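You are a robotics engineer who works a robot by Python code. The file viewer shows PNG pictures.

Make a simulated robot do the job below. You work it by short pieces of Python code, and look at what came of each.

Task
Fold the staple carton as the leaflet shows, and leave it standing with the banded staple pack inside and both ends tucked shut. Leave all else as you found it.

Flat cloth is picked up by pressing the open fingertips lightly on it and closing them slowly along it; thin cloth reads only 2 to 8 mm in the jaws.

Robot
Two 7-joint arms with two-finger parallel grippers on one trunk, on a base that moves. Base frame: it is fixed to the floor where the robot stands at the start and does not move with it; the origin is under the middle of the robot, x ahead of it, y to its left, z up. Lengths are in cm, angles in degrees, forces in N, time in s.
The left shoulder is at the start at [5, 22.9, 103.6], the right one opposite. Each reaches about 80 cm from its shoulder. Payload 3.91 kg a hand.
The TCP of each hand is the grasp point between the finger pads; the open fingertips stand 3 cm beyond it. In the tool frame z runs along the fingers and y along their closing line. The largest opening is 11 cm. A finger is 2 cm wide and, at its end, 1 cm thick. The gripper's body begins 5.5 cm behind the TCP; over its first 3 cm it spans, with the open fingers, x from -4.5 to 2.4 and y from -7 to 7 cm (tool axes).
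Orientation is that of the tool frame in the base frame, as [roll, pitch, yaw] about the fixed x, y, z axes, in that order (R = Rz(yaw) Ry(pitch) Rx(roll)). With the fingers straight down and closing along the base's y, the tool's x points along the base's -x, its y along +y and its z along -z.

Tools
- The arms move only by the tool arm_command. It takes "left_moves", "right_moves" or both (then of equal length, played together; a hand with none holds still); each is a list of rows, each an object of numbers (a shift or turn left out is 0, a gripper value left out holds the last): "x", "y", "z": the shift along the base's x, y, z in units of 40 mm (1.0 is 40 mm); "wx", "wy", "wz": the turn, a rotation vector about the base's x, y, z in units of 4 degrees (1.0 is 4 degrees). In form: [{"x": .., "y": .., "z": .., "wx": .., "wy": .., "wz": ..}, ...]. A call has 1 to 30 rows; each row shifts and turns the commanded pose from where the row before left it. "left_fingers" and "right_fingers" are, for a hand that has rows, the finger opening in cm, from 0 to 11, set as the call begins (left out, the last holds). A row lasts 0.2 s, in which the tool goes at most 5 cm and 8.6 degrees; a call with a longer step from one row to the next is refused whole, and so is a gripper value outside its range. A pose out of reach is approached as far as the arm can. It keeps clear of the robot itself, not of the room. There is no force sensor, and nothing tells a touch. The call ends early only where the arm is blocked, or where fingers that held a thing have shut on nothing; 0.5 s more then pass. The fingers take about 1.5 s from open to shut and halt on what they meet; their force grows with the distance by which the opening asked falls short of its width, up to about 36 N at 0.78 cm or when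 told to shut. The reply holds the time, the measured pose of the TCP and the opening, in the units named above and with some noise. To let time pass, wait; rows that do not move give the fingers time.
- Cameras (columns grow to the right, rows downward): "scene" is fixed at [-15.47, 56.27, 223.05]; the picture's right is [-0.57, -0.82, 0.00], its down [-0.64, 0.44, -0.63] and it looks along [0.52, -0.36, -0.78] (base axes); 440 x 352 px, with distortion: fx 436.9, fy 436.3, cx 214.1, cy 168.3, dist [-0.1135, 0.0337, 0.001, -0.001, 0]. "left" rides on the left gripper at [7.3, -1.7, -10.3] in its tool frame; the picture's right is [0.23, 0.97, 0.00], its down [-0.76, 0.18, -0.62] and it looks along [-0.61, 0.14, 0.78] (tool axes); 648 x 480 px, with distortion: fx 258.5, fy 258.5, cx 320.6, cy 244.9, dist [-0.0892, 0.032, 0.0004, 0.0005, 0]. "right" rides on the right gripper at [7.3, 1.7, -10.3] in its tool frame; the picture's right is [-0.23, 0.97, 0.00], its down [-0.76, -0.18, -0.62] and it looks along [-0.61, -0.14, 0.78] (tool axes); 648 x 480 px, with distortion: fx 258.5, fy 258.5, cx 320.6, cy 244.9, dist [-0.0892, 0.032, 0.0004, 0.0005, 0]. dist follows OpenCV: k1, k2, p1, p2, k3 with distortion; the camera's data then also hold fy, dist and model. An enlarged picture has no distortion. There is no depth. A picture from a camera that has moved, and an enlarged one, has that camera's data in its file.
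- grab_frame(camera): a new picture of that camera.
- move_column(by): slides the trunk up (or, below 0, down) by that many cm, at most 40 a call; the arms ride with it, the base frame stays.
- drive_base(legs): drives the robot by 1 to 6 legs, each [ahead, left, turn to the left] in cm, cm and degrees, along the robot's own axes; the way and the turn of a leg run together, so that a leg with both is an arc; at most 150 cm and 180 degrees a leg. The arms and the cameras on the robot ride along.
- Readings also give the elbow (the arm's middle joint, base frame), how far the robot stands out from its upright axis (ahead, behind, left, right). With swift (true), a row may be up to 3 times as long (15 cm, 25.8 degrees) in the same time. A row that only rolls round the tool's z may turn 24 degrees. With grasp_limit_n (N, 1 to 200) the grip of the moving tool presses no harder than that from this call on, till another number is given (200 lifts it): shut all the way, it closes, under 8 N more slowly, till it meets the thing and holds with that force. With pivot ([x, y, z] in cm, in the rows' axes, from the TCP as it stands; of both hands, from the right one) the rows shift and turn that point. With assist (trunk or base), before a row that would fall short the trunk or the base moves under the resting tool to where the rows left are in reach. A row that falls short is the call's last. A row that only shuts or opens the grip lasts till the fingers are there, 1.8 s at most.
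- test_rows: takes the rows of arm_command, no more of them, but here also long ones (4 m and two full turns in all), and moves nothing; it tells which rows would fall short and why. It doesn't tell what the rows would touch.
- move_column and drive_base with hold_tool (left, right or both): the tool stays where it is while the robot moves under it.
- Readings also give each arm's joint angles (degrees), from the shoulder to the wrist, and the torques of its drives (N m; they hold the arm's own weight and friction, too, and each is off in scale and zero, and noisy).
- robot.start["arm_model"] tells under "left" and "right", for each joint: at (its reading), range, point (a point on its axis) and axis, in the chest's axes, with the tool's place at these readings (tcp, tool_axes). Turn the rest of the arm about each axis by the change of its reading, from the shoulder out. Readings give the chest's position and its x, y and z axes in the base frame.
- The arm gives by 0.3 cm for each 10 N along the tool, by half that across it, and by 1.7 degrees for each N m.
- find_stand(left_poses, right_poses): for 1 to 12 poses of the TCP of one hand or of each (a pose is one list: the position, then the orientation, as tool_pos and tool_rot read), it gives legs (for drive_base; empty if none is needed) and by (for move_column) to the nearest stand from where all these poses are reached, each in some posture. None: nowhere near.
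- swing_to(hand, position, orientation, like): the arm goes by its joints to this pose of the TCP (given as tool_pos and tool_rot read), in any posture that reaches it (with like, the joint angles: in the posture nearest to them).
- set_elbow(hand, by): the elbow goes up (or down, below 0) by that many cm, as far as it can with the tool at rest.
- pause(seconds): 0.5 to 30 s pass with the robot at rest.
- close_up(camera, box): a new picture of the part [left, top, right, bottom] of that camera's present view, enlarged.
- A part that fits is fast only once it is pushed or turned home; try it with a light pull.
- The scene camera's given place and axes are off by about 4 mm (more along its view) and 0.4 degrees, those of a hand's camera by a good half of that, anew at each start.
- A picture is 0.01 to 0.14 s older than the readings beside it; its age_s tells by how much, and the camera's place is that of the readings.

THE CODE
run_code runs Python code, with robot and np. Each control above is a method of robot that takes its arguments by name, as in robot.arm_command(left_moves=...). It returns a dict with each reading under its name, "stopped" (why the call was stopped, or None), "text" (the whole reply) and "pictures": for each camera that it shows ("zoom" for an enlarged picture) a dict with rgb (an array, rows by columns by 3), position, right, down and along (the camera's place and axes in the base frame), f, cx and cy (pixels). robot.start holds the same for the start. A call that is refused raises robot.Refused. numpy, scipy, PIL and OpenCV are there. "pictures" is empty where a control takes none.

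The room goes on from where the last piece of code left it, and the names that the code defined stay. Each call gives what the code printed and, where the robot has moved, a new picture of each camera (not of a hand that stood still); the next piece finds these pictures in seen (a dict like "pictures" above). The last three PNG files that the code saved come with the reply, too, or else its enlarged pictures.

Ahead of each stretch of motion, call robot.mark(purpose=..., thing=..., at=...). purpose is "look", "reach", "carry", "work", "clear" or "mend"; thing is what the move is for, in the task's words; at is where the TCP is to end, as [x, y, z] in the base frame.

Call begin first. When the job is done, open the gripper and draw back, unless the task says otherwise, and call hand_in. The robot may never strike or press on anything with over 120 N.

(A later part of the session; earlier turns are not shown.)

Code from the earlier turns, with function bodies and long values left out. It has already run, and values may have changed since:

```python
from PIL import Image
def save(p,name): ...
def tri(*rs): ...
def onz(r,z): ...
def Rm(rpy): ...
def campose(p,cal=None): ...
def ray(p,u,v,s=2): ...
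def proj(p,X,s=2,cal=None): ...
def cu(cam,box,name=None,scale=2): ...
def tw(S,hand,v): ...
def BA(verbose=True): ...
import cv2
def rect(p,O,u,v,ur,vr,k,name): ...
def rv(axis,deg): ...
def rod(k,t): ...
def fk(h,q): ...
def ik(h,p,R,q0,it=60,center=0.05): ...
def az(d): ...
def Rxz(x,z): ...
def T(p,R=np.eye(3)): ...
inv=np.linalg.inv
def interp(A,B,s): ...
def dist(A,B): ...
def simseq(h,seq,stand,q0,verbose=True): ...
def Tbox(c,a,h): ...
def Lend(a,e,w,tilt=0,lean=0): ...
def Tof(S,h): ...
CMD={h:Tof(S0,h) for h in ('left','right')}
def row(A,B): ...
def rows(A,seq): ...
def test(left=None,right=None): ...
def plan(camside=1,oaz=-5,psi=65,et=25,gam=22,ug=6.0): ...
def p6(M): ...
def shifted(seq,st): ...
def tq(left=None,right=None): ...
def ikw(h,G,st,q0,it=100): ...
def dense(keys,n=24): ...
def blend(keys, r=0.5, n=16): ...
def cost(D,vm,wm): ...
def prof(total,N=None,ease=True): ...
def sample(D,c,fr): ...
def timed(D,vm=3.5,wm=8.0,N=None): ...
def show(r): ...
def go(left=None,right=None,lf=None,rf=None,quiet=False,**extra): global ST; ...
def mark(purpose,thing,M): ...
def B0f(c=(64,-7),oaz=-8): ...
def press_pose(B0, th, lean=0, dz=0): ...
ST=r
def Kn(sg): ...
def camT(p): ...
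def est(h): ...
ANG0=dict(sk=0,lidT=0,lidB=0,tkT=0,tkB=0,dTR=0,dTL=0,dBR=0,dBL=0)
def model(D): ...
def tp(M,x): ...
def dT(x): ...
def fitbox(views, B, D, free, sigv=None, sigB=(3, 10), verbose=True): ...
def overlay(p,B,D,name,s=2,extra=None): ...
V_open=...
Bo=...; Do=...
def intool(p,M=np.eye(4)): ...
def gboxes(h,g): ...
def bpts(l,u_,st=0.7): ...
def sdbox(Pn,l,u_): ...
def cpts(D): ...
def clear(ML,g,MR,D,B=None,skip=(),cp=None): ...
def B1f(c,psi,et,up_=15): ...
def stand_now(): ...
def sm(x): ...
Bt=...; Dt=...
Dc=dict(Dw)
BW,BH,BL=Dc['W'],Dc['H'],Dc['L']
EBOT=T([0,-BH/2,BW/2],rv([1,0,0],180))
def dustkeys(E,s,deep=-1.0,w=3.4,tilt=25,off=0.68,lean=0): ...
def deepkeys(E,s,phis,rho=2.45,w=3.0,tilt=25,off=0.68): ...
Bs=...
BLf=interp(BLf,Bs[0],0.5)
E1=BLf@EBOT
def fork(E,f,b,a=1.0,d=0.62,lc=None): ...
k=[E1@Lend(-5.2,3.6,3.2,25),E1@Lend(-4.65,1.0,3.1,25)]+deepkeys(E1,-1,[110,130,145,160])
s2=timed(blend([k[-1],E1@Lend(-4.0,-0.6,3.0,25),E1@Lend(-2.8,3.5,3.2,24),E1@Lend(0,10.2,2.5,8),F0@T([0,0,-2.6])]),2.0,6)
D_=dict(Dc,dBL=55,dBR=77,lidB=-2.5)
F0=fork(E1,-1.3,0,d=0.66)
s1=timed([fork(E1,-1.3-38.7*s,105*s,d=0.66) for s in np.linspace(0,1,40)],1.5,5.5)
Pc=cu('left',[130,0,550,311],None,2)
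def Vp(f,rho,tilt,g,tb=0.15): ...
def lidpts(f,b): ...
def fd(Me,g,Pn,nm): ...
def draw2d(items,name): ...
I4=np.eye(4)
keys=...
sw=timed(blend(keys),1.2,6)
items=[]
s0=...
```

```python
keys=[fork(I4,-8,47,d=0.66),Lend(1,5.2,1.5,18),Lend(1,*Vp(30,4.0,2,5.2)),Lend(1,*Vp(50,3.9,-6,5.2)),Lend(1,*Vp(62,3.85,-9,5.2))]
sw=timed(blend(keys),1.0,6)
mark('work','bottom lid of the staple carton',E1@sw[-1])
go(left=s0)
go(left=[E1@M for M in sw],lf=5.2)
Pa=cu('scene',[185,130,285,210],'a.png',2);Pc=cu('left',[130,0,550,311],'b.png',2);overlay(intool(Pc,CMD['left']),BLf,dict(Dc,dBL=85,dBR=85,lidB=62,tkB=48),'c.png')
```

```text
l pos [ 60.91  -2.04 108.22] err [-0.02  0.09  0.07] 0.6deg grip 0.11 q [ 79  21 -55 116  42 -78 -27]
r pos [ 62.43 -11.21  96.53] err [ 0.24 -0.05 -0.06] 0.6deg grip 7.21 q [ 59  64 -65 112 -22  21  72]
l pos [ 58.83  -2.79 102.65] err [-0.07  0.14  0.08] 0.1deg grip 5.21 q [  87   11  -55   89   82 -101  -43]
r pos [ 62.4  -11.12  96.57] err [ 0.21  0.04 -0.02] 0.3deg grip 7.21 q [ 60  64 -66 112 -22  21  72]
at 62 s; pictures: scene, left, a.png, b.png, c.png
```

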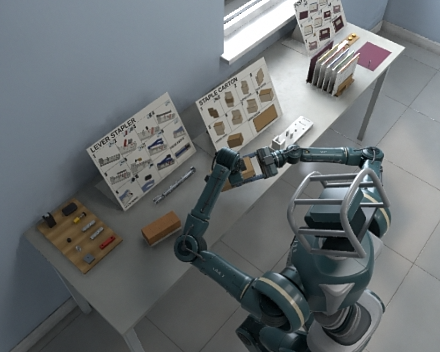

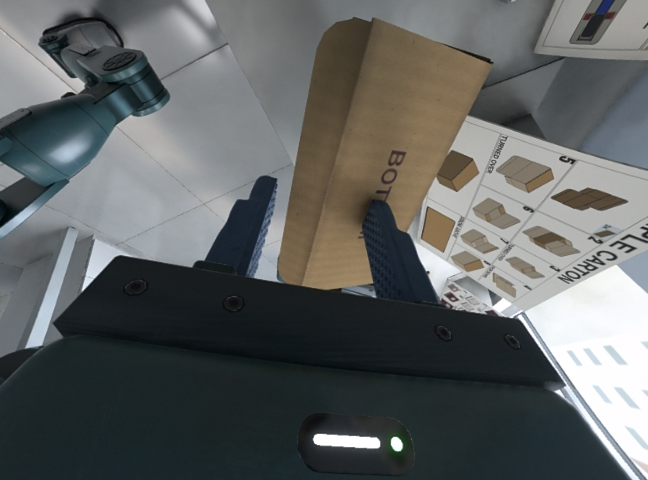

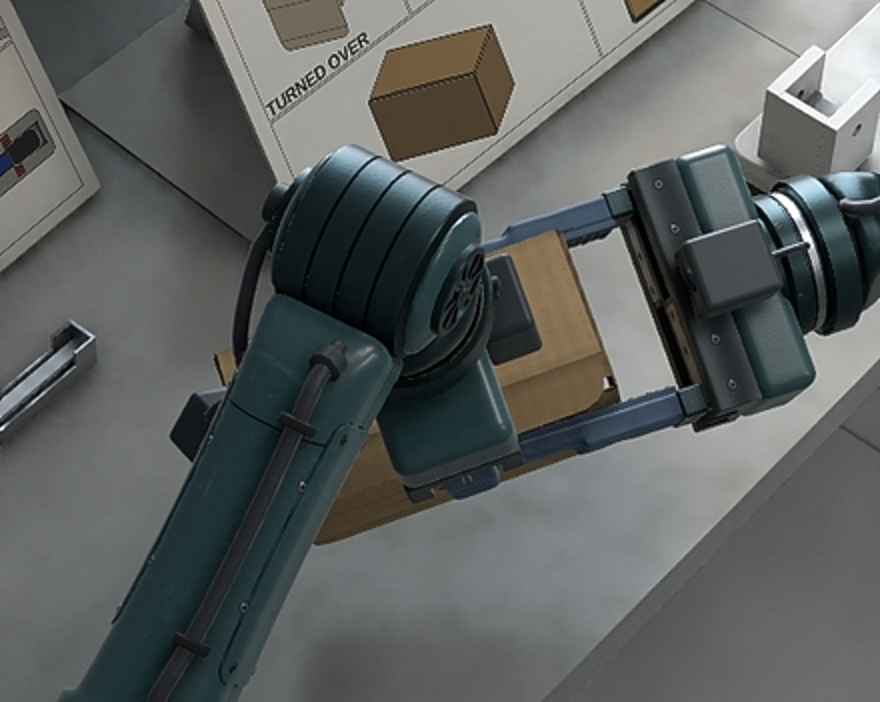

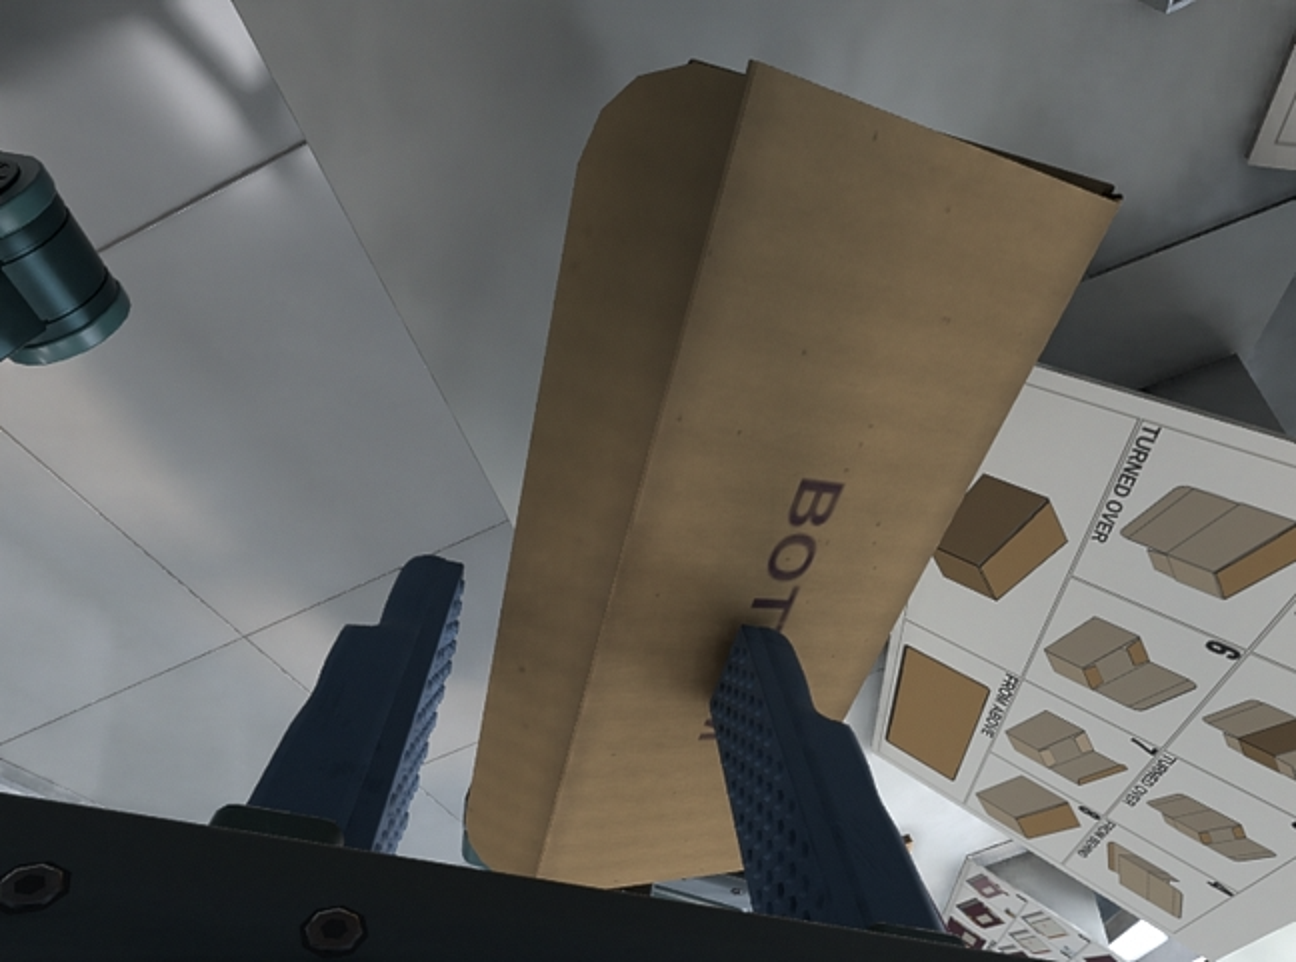

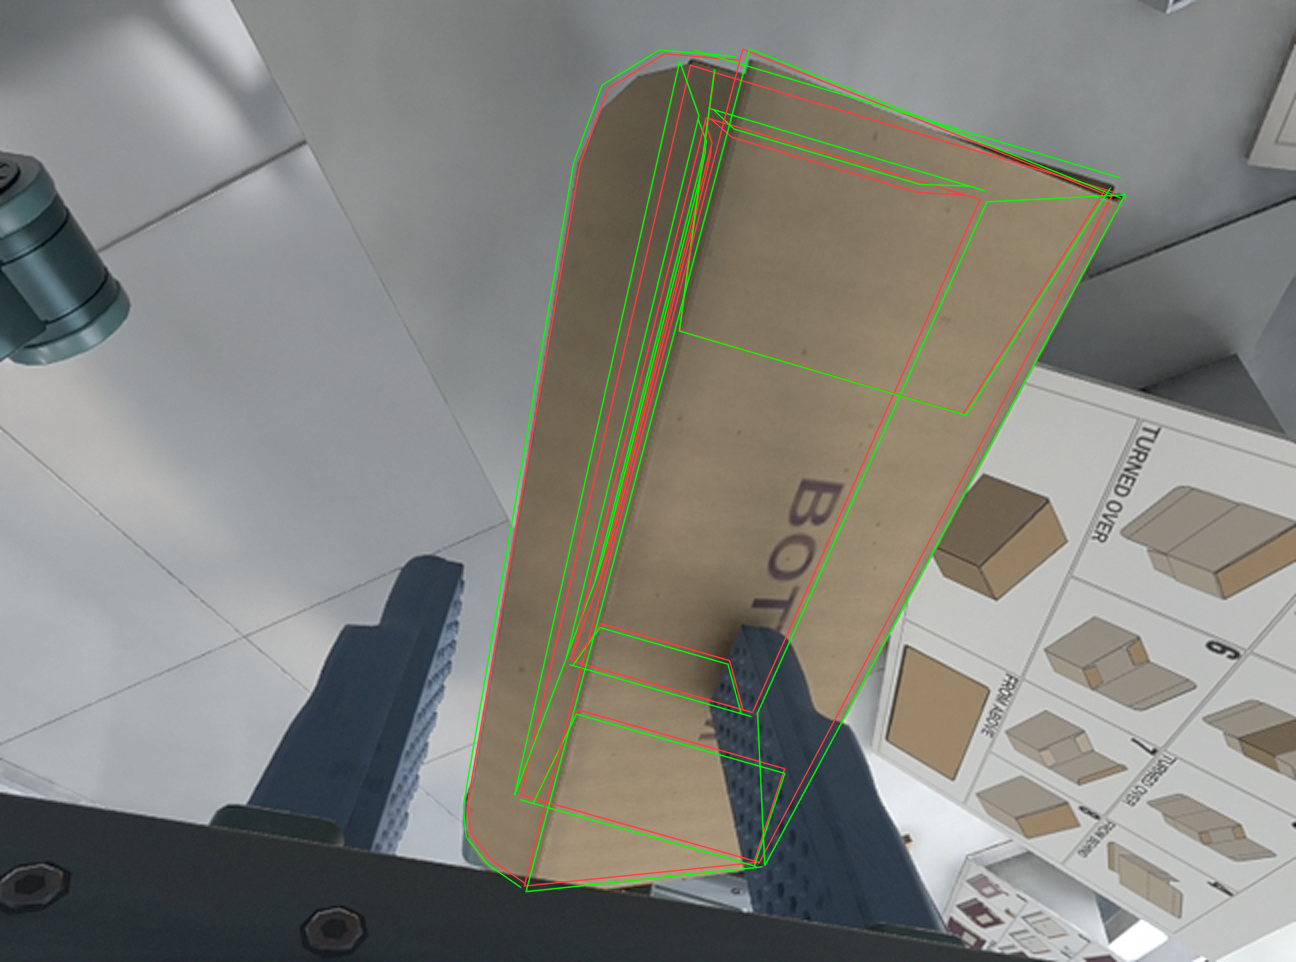

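```python
Dc.update(lc=6.66,tk=1.95)
def Vq(f,b,g,d=1.15,tb=0.17):
    br=np.radians(b);Ax=Dc['lc']+d*np.cos(br)+tb*np.sin(br);Ay=-d*np.sin(br)+tb*np.cos(br)
    dy=tb-Ay;rho=Ax-np.sqrt(g*g-dy*dy);tilt=f-90+np.degrees(np.arcsin(dy/g))
    return Vp(f,rho,tilt,g,tb)
def tip(f,b):
    fl,ft=np.radians(f),np.radians(f+b);return np.array([Dc['lc']*np.cos(fl)+Dc['tk']*np.cos(ft),Dc['lc']*np.sin(fl)+Dc['tk']*np.sin(ft)])
print(Vp(62,3.85,-9,5.2))
for f,b in ((64,48),(65,60),(66,75),(67,90),(68,100),(69,105),(73,105),(77,104),(80,102)): print(f,b,np.round(Vq(f,b,3.1),2),tip(f,b))
mark('work','bottom tuck of the staple carton',E1@Lend(1,*Vq(68,102,3.1)))
go(left=[CMD['left']],lf=3.1,quiet=True)
D=dense([CMD['left'],E1@Lend(1,*Vq(65,55,3.1))],4)+[E1@Lend(1,*Vq(65+3*s,55+47*s,3.1)) for s in np.linspace(0,1,20)[1:]]
go(left=timed(D,0.3,3))
Pa=cu('scene',[205,145,275,201],'a.png',2);Pc=cu('left',[130,0,550,311],'b.png',2);overlay(intool(Pc,CMD['left']),BLf,dict(Dc,dBL=85,dBR=85,lidB=68,tkB=102),'c.png')
```

```text
(np.float64(2.3466372647591194), np.float64(5.896917183636344), -9)
64 48 [ 2.41  5.58 -8.91] [2.19 7.79]
65 60 [ 2.17  5.53 -4.59] [1.7  7.63]
66 75 [ 1.91  5.39 -0.49] [1.19 7.31]
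67 90 [1.67 5.19 2.2 ] [0.81 6.89]
68 100 [1.5  5.03 3.45] [0.59 6.58]
69 105 [1.38 4.96 4.3 ] [0.45 6.42]
73 105 [1.03 5.05 8.3 ] [-0.    6.44]
77 104 [ 0.68  5.13 12.34] [-0.45  6.46]
80 102 [ 0.41  5.19 15.41] [-0.79  6.49]
l pos [ 59.17  -3.1  102.06] err [-0.25  0.2   0.08] 0.5deg grip 3.03 q [ 83  14 -55  99  72 -93 -39]
r pos [ 62.57 -11.17  96.54] err [ 0.38 -0.01 -0.05] 0.7deg grip 7.21 q [ 60  64 -66 112 -22  20  72]
at 65 s; pictures: scene, left, a.png, b.png, c.png
```

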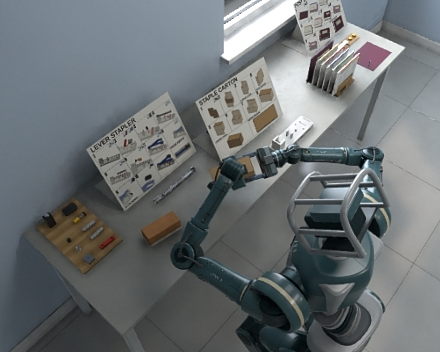

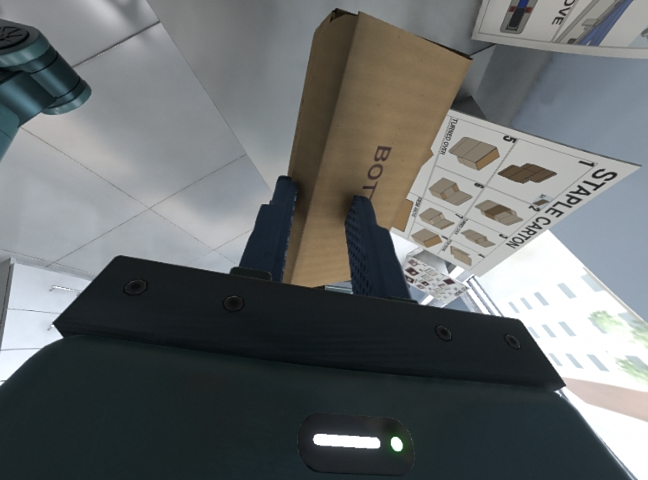

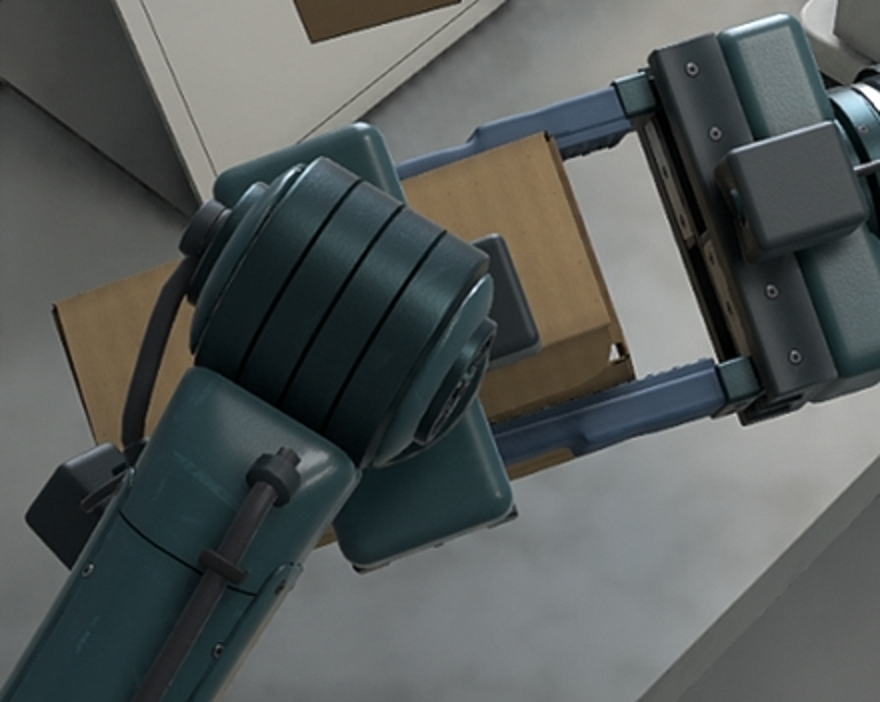

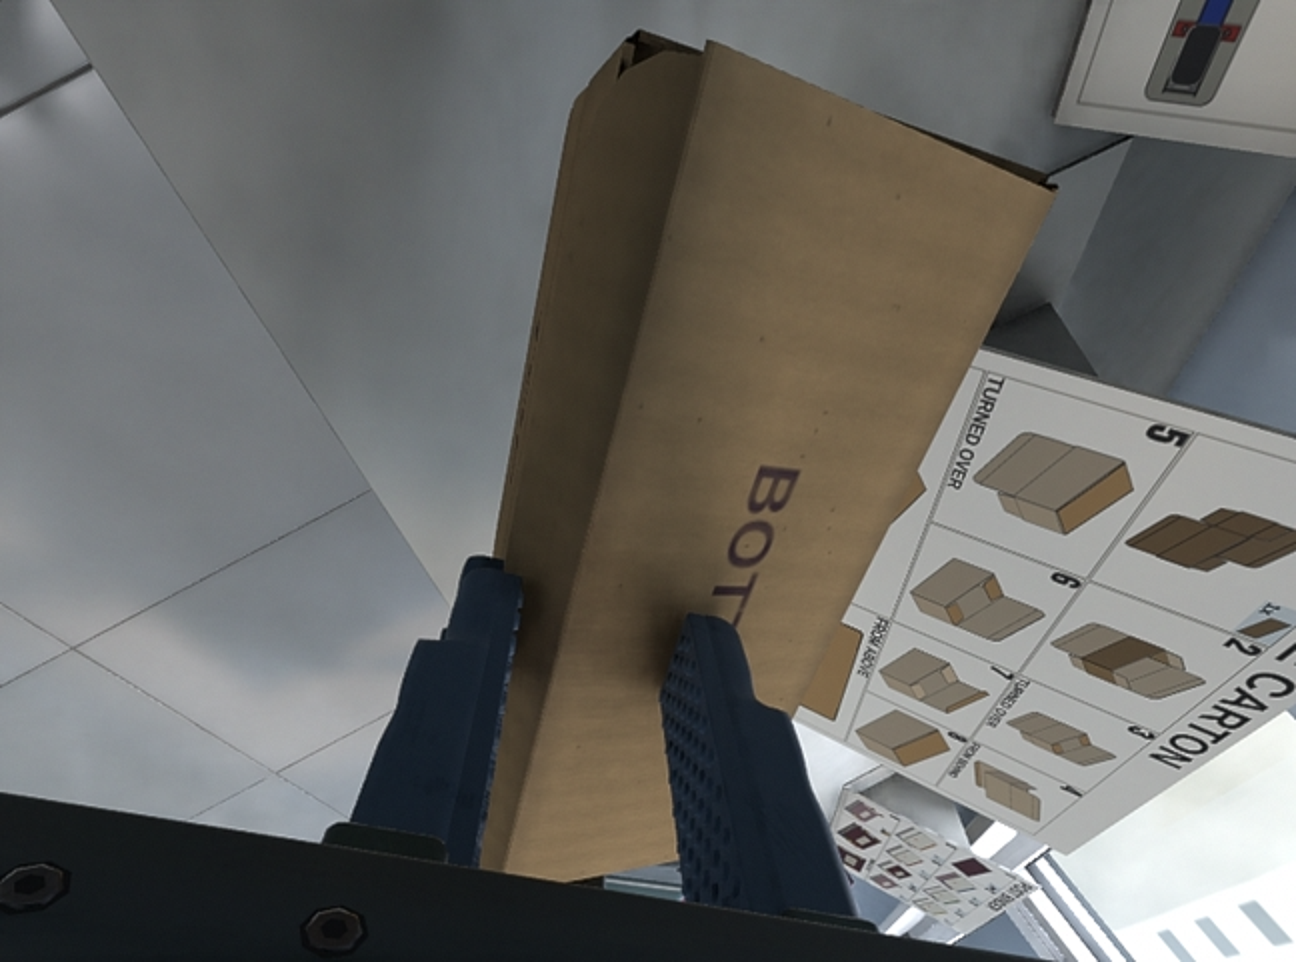

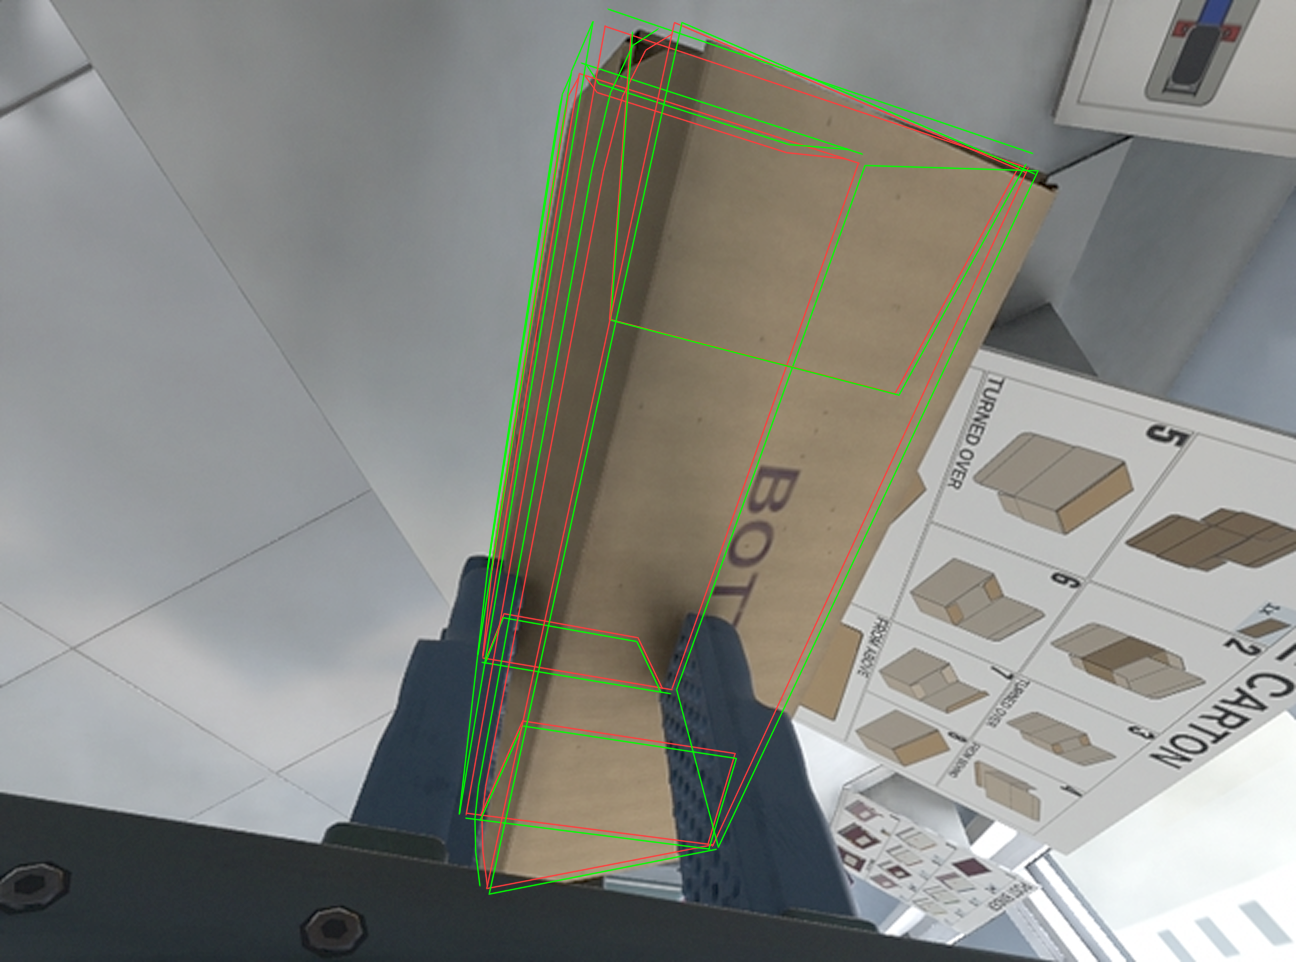

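```python
def bright(p,name,s=2,gm=0.55):
    im=cv2.resize(np.asarray(p['rgb']).astype('uint8'),None,fx=s,fy=s,interpolation=cv2.INTER_CUBIC)
    Image.fromarray((255*(im/255.)**gm).astype('uint8')).save(name)
Pd=cu('left',[280,0,390,82]);bright(Pd,'a.png')
Pe=cu('left',[250,110,370,199]);bright(Pe,'b.png',1.5)
Pb=cu('right',[130,40,530,340],None,2);overlay(intool(Pb),Bt,Dt,'c.png',1.5)
print(ST['left_joint torques'],ST['right_joint torques'])
```

```text
[12.79, 0.18, 6.06, -0.79, -0.79, 1.19, 0.31] [9.43, 2.15, 6.61, 2.99, 0.36, 0.34, -0.15]
at 65 s; pictures: a.png, b.png, c.png
```

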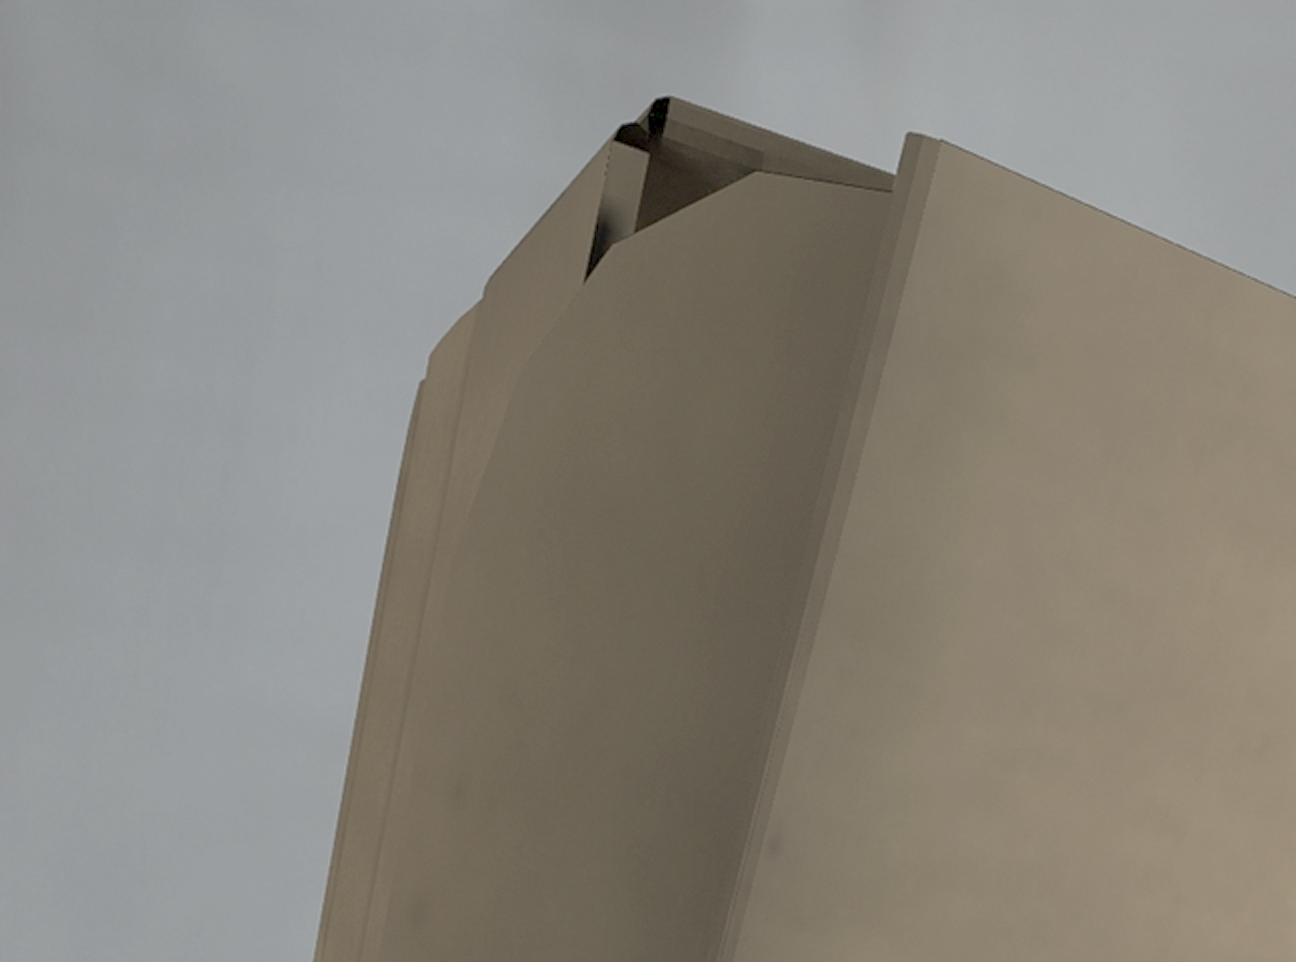

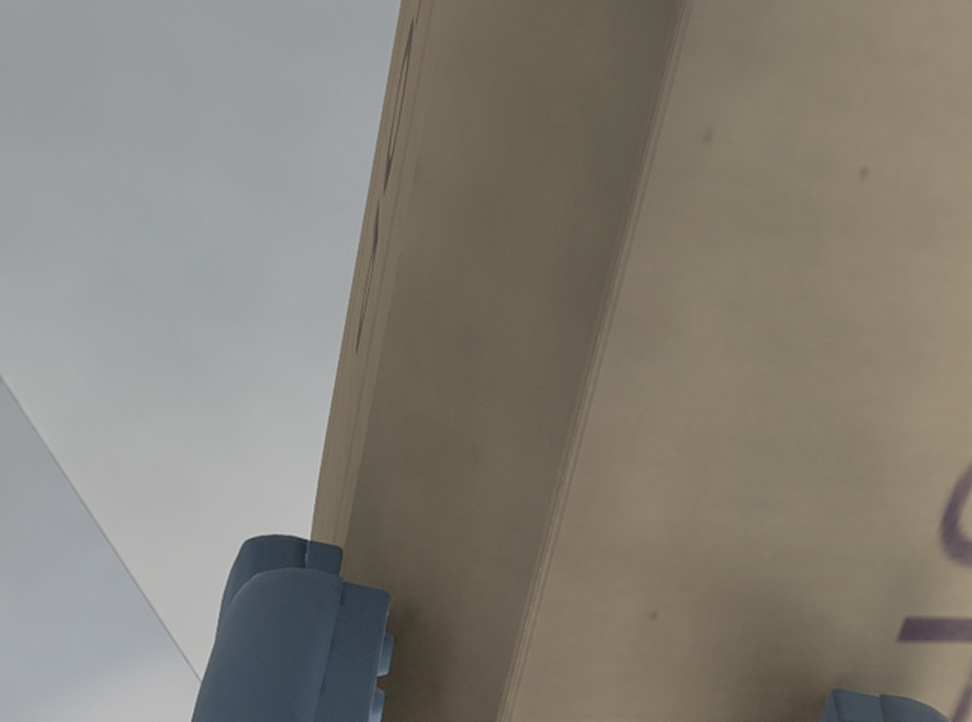

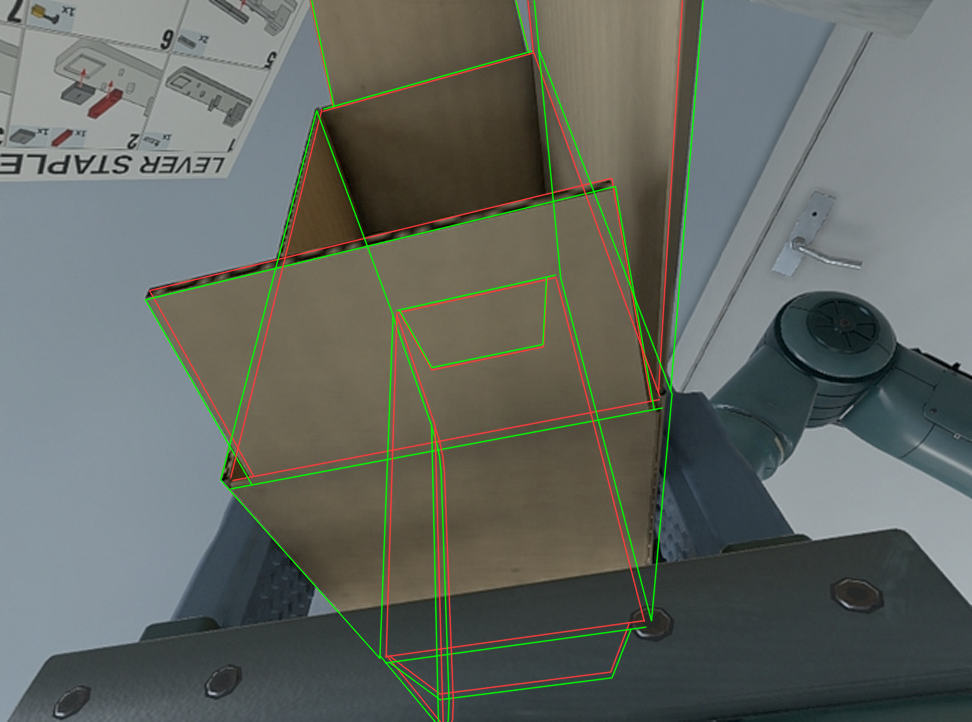

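```python
def remap_obs(p_from,p_to,uv,s_from=2,s_to=2):
    o,d=ray(p_from,*uv,s_from);return tuple(proj(p_to,o+d*10,s_to))
o1={'BLtwo':(613,141),'BLtwi':(649,153),'BLl1o':(941,141)}
obs=[(k,remap_obs(Pd,Pc,uv)) for k,uv in o1.items()]
obs+=[(('BLk3o','BRk3o'),remap_obs(Pd,Pc,(470,520))),(('BLk3o','BRk3o'),remap_obs(Pe,Pc,(347,545),1.5)),(('BLl1o','BRl1o'),remap_obs(Pe,Pc,(511,718),1.5)),(('BLk0o','BRk0o'),remap_obs(Pd,Pc,(892,192))),('TLhwo',remap_obs(Pd,Pc,(486,284))),('BLhwo',(1058,189)),(('BLhwo','BRhwo'),(790,715)),(('TLk3o','TRk3o'),remap_obs(Pe,Pc,(311,540),1.5))]
Dv=dict(Dc,dBL=88,dBR=88,lidB=68,tkB=90,L=15.08,lw=14.95)
Bw,Dw,Bs=fitbox([(intool(Pc,CMD['left']),2,obs),(Pa,2,{'BRtwo':(633,378),'BRl1o':(609,323),'BRl0o':(545,131),'BLl0o':(56,304),('BLk3o','BRk3o'):(520,415),('BLl1o','BRl1o'):(500,367)})],BLf,Dv,dict(sk=0.5,lidB=10,tkB=30,W=0.04,L=0.1,lw=0.1,lc=0.1,tk=0.05),sigv=[(0.01,0.01),(0.4,0.5)],sigB=(0.5,1))
print(tip(Dw['lidB'],Dw['tkB']));Me=inv(Bs[0]@EBOT)@CMD['left'];print('A',tp(Me,[0,-1.52,3]),'B',tp(Me,[0,1.52,3]))
draw2d([(Me,3.04,Dw['lidB'],Dw['tkB'])],'a.png');overlay(intool(Pd,CMD['left']),Bs[0],Dw,'b.png',1.5)
```

```text
cost 28.4 dB [ 0.05  0.24  0.41 -0.14  0.96  0.11] +- [0.05 0.14 0.05 0.25 0.18 0.24]
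{'sk': (0.72, 0.24), 'lidB': (70.28, 1.8), 'tkB': (76.78, 3.21), 'W': (6.93, 0.06), 'L': (15.16, 0.08), 'lw': (15.05, 0.07), 'lc': (6.58, 0.1), 'tk': (1.95, 0.05)}
views [[ 0.    0.    0.   -0.    0.    0.  ]
 [-0.01 -0.63 -0.35  0.08 -0.   -0.07]]
bad [(0, ('BLk0o', 'BRk0o'), array([-4.1])), (1, 'BRtwo', array([ -4.1, -10. ])), (1, 'BRl1o', array([2.3, 4.6])), (1, 'BRl0o', array([-0.1,  7.5]))]
[0.61 7.33]
A [1.   1.63 6.92] B [0.95 1.82 3.88]
at 65 s; pictures: a.png, b.png
```

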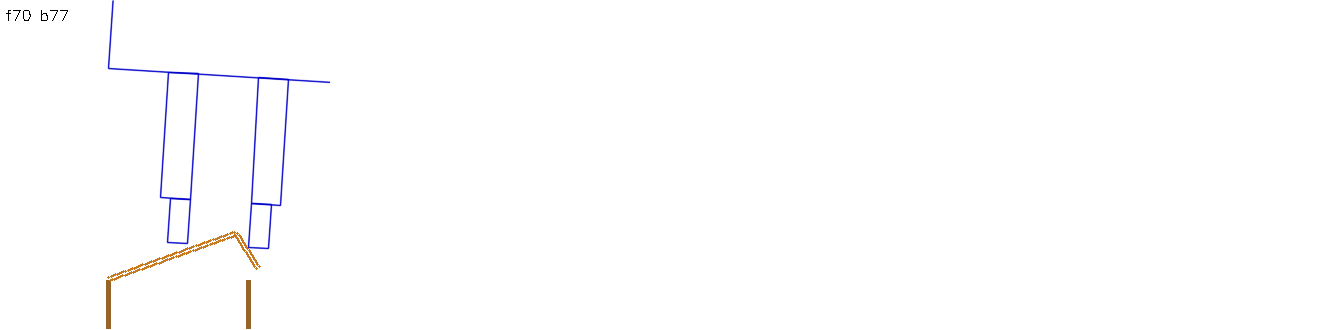

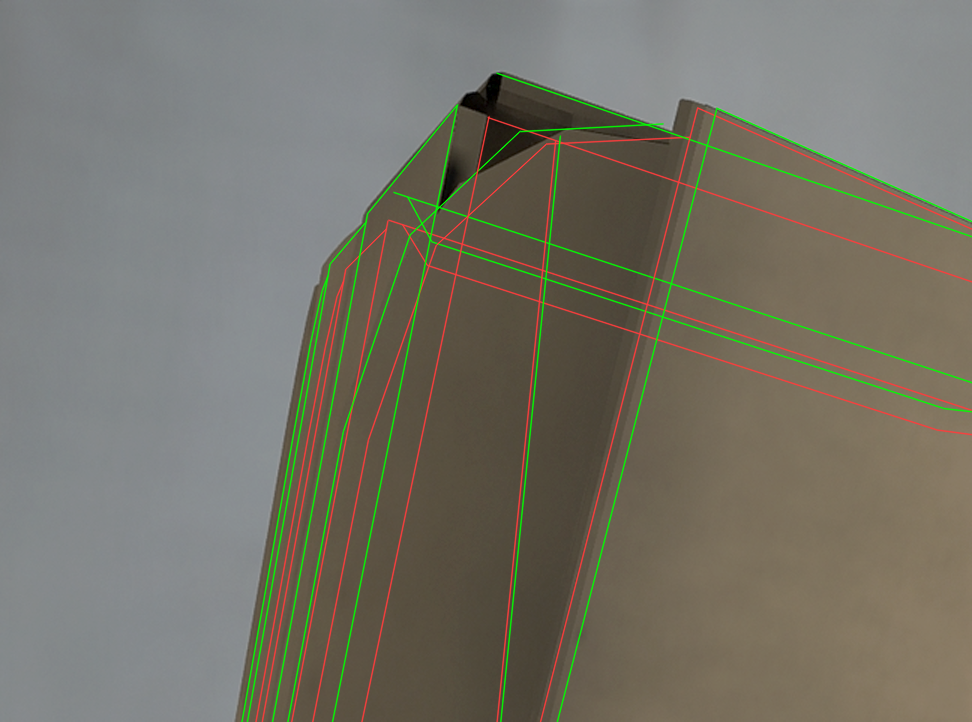

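```python
def model(D):
    # hinges on the mid-plane; L,W are mid-plane sizes
    L,W,H,t=D['L'],D['W'],D['H'],D['t'];P={};E=[]
    sk=np.radians(D['sk']);A=np.array([1.,0,0])
    for en,sg in (('T',1),('B',-1)):
        e=np.array([0,sg,0.]);w=np.array([0,0,sg*1.]);s=sg*np.array([-np.sin(sk),0,np.cos(sk)])
        o=e*H/2-s*W/2
        fl=np.radians(D['lid'+en]);ft=fl+np.radians(D['tk'+en])
        d1=e*np.cos(fl)+w*np.sin(fl);n1=e*np.sin(fl)-w*np.cos(fl);d2=e*np.cos(ft)+w*np.sin(ft);n2=e*np.sin(ft)-w*np.cos(ft)
        for sd,sa in (('R',1),('L',-1)):
            no=sa*np.array([np.cos(sk),0,np.sin(sk)]);c=o+A*sa*L/2
            fd_=np.radians(D['d'+en+sd]);dd=e*np.cos(fd_)-no*np.sin(fd_);nd=no*np.cos(fd_)+e*np.sin(fd_)
            for io,k in (('i',-t/2),('o',t/2)):
                n=lambda x:en+sd+x+io
                P[n('hw')]=c-w*k;P[n('tw')]=c+s*W+w*k-e*D.get('dr',0)
                P[n('sh')]=c+no*k-e*D['dh'];P[n('st')]=c+s*W+no*k-e*D['dh']
                c2=c-e*D['dh']
                P[n('r0')]=c2+s*D['r0']+nd*k;P[n('r1')]=c2+s*(W-D['r1'])+nd*k
                P[n('d0')]=c2+s*D['t0']+dd*D['dl']+nd*k;P[n('d1')]=c2+s*(W-D['t1'])+dd*D['dl']+nd*k
                c3=o+A*sa*D['lw']/2
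                P[n('l0')]=c3+n1*k;P[n('l1')]=c3+d1*D['lc']+n1*k
                c4=c3+d1*D['lc']+n2*k
                P[n('k0')]=c4-A*sa*0.12;P[n('k1')]=c4-A*sa*0.27+d2*1.0;P[n('k2')]=c4-A*sa*0.75+d2*1.65;P[n('k3')]=c4-A*sa*1.5+d2*D['tk']
                E+=[(n(x),n(y)) for x,y in (('sh','st'),('r0','d0'),('d0','d1'),('d1','r1'),('l0','l1'),('k0','k1'),('k1','k2'),('k2','k3'))]
        for io in 'io': E+=[(en+'R'+x+io,en+'L'+x+io) for x in ('hw','tw','l1','k3')]
    for sd in 'RL':
        E+=[('T'+sd+'hwo','B'+sd+'two'),('T'+sd+'two','B'+sd+'hwo')]
    return P,E
_,Dm,_=fitbox(V_open,Bo,dict(Do,W=7.0,L=15.25,dr=0.05,r0=0.2,r1=0.47,t0=0.7,t1=1.0,lc=6.8),dict(sk=3,lidT=3,lidB=3,L=0.08,W=0.04,H=0.08,lc=0.05,lw=0.08,dl=0.1,dh=0.2,dr=0.1,r1=0.1,t0=0.1,t1=0.1,dTR=1,dBR=1),sigv=[(0.3,0.3),(0.2,0.3),(0.2,0.3)])
Dc=dict(Dm);Dc.update(ANG0);Dc['tk']=1.95
def nudge(E,da=0,de=0,dw=0,dt=0):
    Me=inv(E)@CMD['left'];c=tp(Me,[0,-1.52,3])
    return E@T([da,de,dw])@T(c,rv([1,0,0],dt))@T(-c)@Me
G=nudge(E1,0,0.0,-0.65,1)
mark('work','bottom tuck of the staple carton',G)
go(left=timed(dense([CMD['left'],G]),0.25,3),right=[CMD['right']],rf=0,grasp_limit_n=20)
print(ST['left_joint torques'])
Pa=cu('scene',[205,145,275,201],'a.png',2);Pc=cu('left',[130,0,550,311]);bright(Pc,'b.png',2,0.7);Pd=cu('left',[280,0,390,82]);bright(Pd,'c.png',1.5)
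```

```text
cost 17.0 dB [ 0.01 -0.04 -0.01 -0.15 -0.03  0.06] +- [0.15 0.14 0.13 0.29 0.23 0.2 ]
{'sk': (0.28, 0.28), 'lidT': (0.02, 0.52), 'lidB': (-0.66, 0.52), 'L': (15.26, 0.05), 'W': (6.97, 0.03), 'H': (8.02, 0.07), 'lc': (6.82, 0.04), 'lw': (15.11, 0.06), 'dl': (3.43, 0.03), 'dh': (0.15, 0.04), 'dr': (0.13, 0.05), 'r1': (0.46, 0.05), 't0': (0.65, 0.04), 't1': (1.02, 0.03), 'dTR': (-1.61, 0.5), 'dBR': (-0.93, 0.39)}
views [[ 0.12  0.03  0.12  0.31  0.2   0.09]
 [-0.07 -0.09 -0.03 -0.04  0.05  0.01]
 [ 0.02  0.07 -0.02 -0.25 -0.26 -0.09]]
bad []
l pos [ 59.63  -3.21 102.29] err [-0.3   0.2   0.02] 0.6deg grip 3.05 q [ 84  14 -55  99  72 -92 -39]
r pos [ 62.68 -11.32  96.73] err [ 0.49 -0.16  0.14] 0.9deg grip 7.17 q [ 60  64 -66 112 -22  20  73]
[13.38, -0.43, 6.21, -1.29, -0.91, 1.32, 0.2]
at 66 s; pictures: scene, left, a.png, b.png, c.png
```

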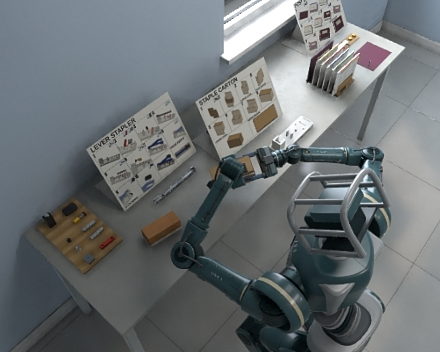

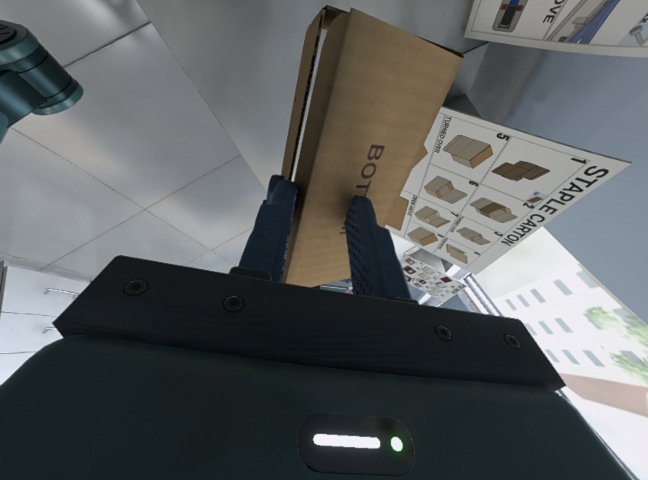

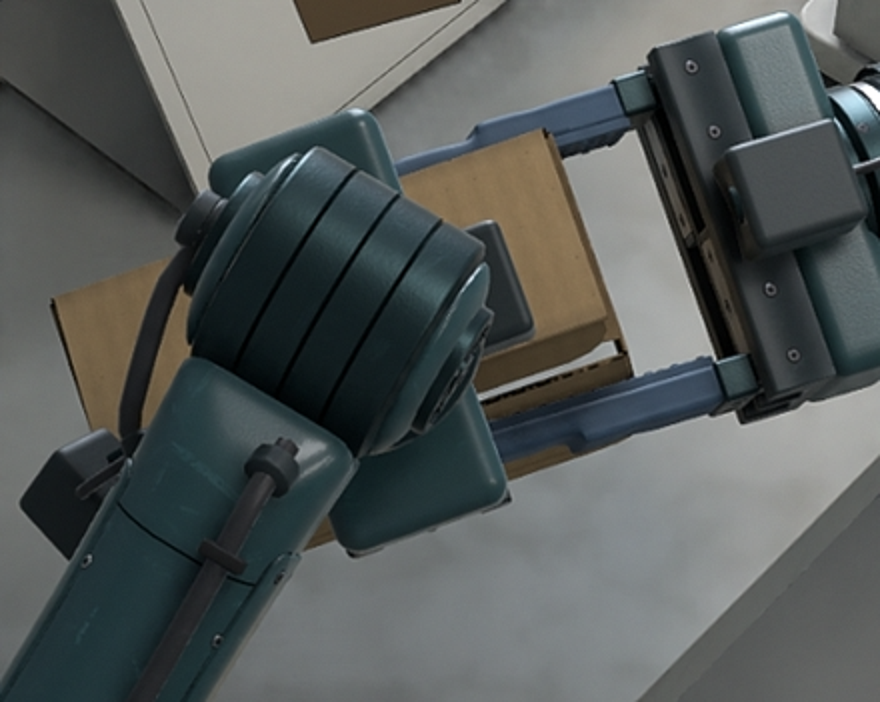

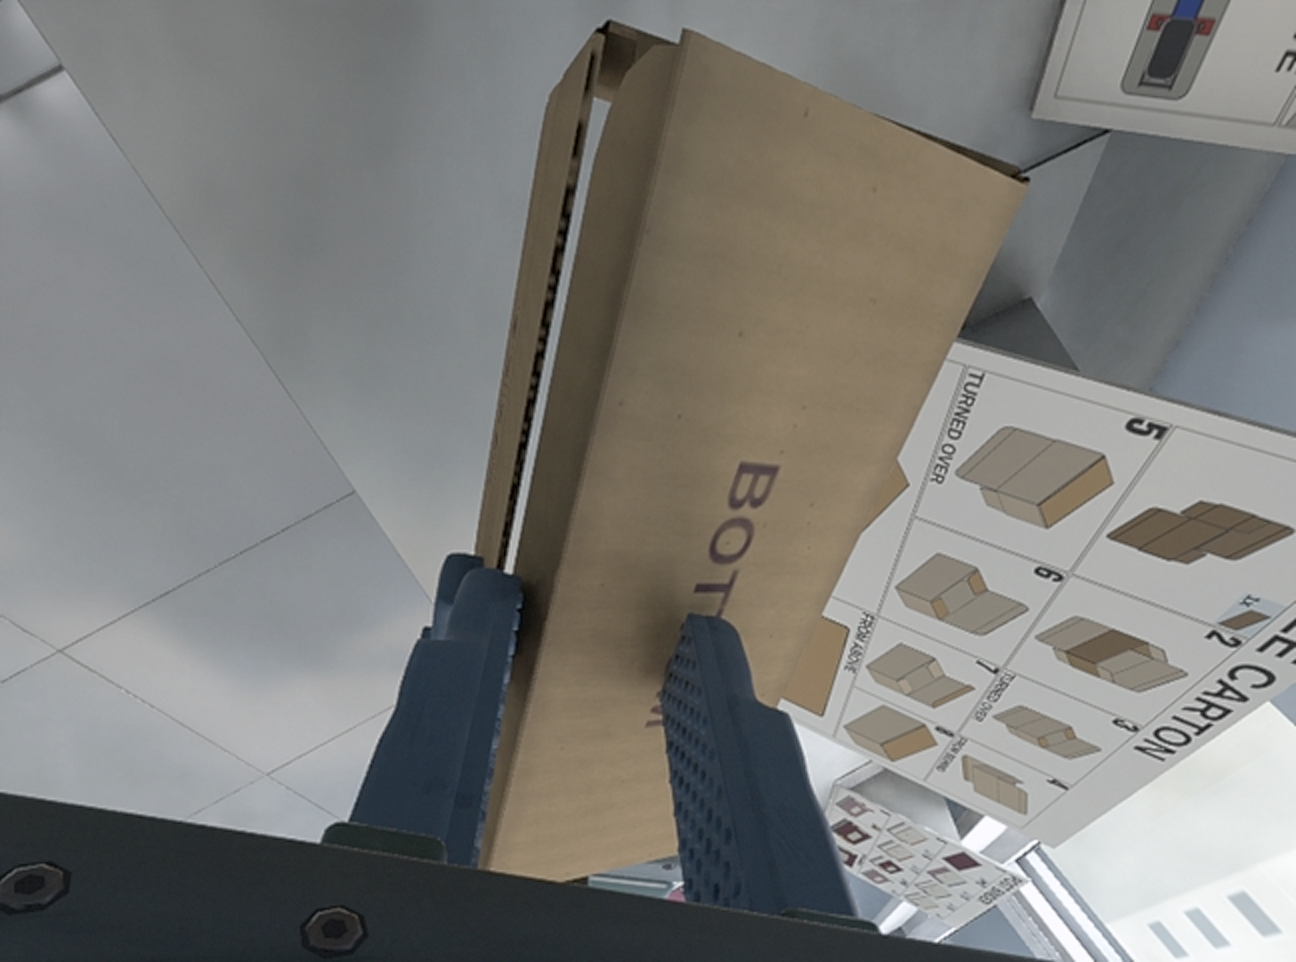

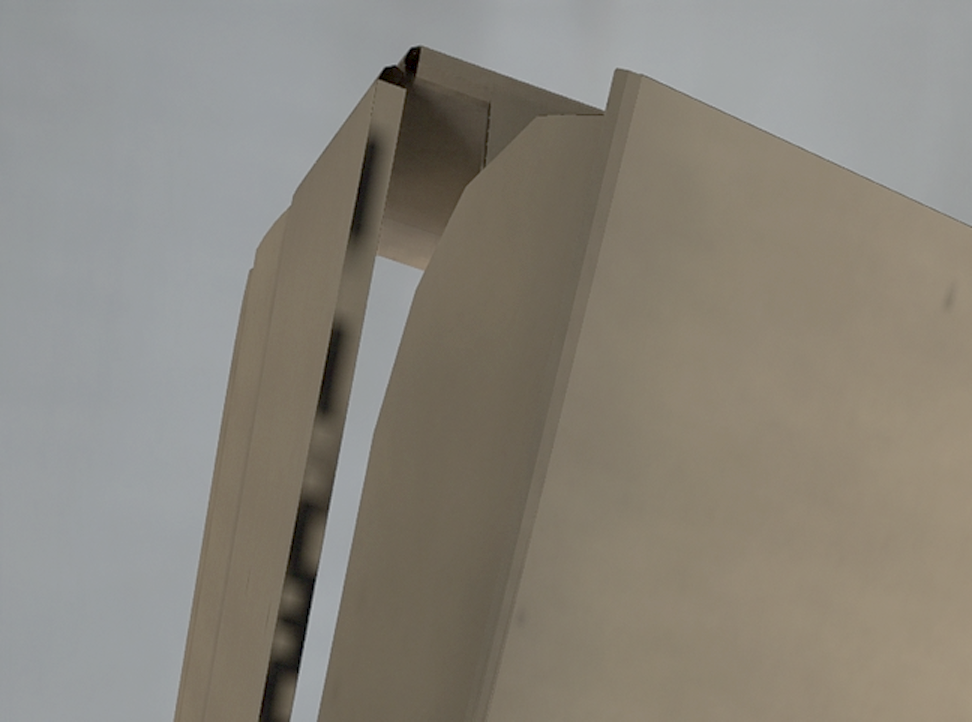

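```python
def hinge_rot(E,M,deg,dw=0,w0=-0.55):
    c=np.array([0,-0.1,w0]);return E@T([0,0,dw])@T(c,rv([1,0,0],deg))@T(-c)@inv(E)@M
M0=CMD['left']
seq=timed([hinge_rot(E1,M0,10.5*s,-0.03*s) for s in np.linspace(0,1,20)],0.35,3)
mark('work','bottom lid of the staple carton',seq[-1])
go(left=seq);print(ST['left_joint torques'])
Pa=cu('scene',[205,145,275,201],'a.png',2);Pc=cu('left',[130,0,550,311]);bright(Pc,'b.png',1.5,0.7);Pd=cu('left',[280,0,390,82]);bright(Pd,'c.png',1.5)
```

```text
l pos [ 59.3   -3.67 101.1 ] err [-0.37 -0.02  0.02] 0.6deg grip 3.01 q [ 79  18 -57 108  61 -85 -34]
r pos [ 62.64 -11.22  96.61] err [ 0.45 -0.06  0.02] 0.7deg grip 7.17 q [ 60  64 -66 112 -22  20  72]
[12.47, -0.14, 6.21, -0.63, -0.95, 1.32, 0.24]
at 68 s; pictures: scene, left, a.png, b.png, c.png
```

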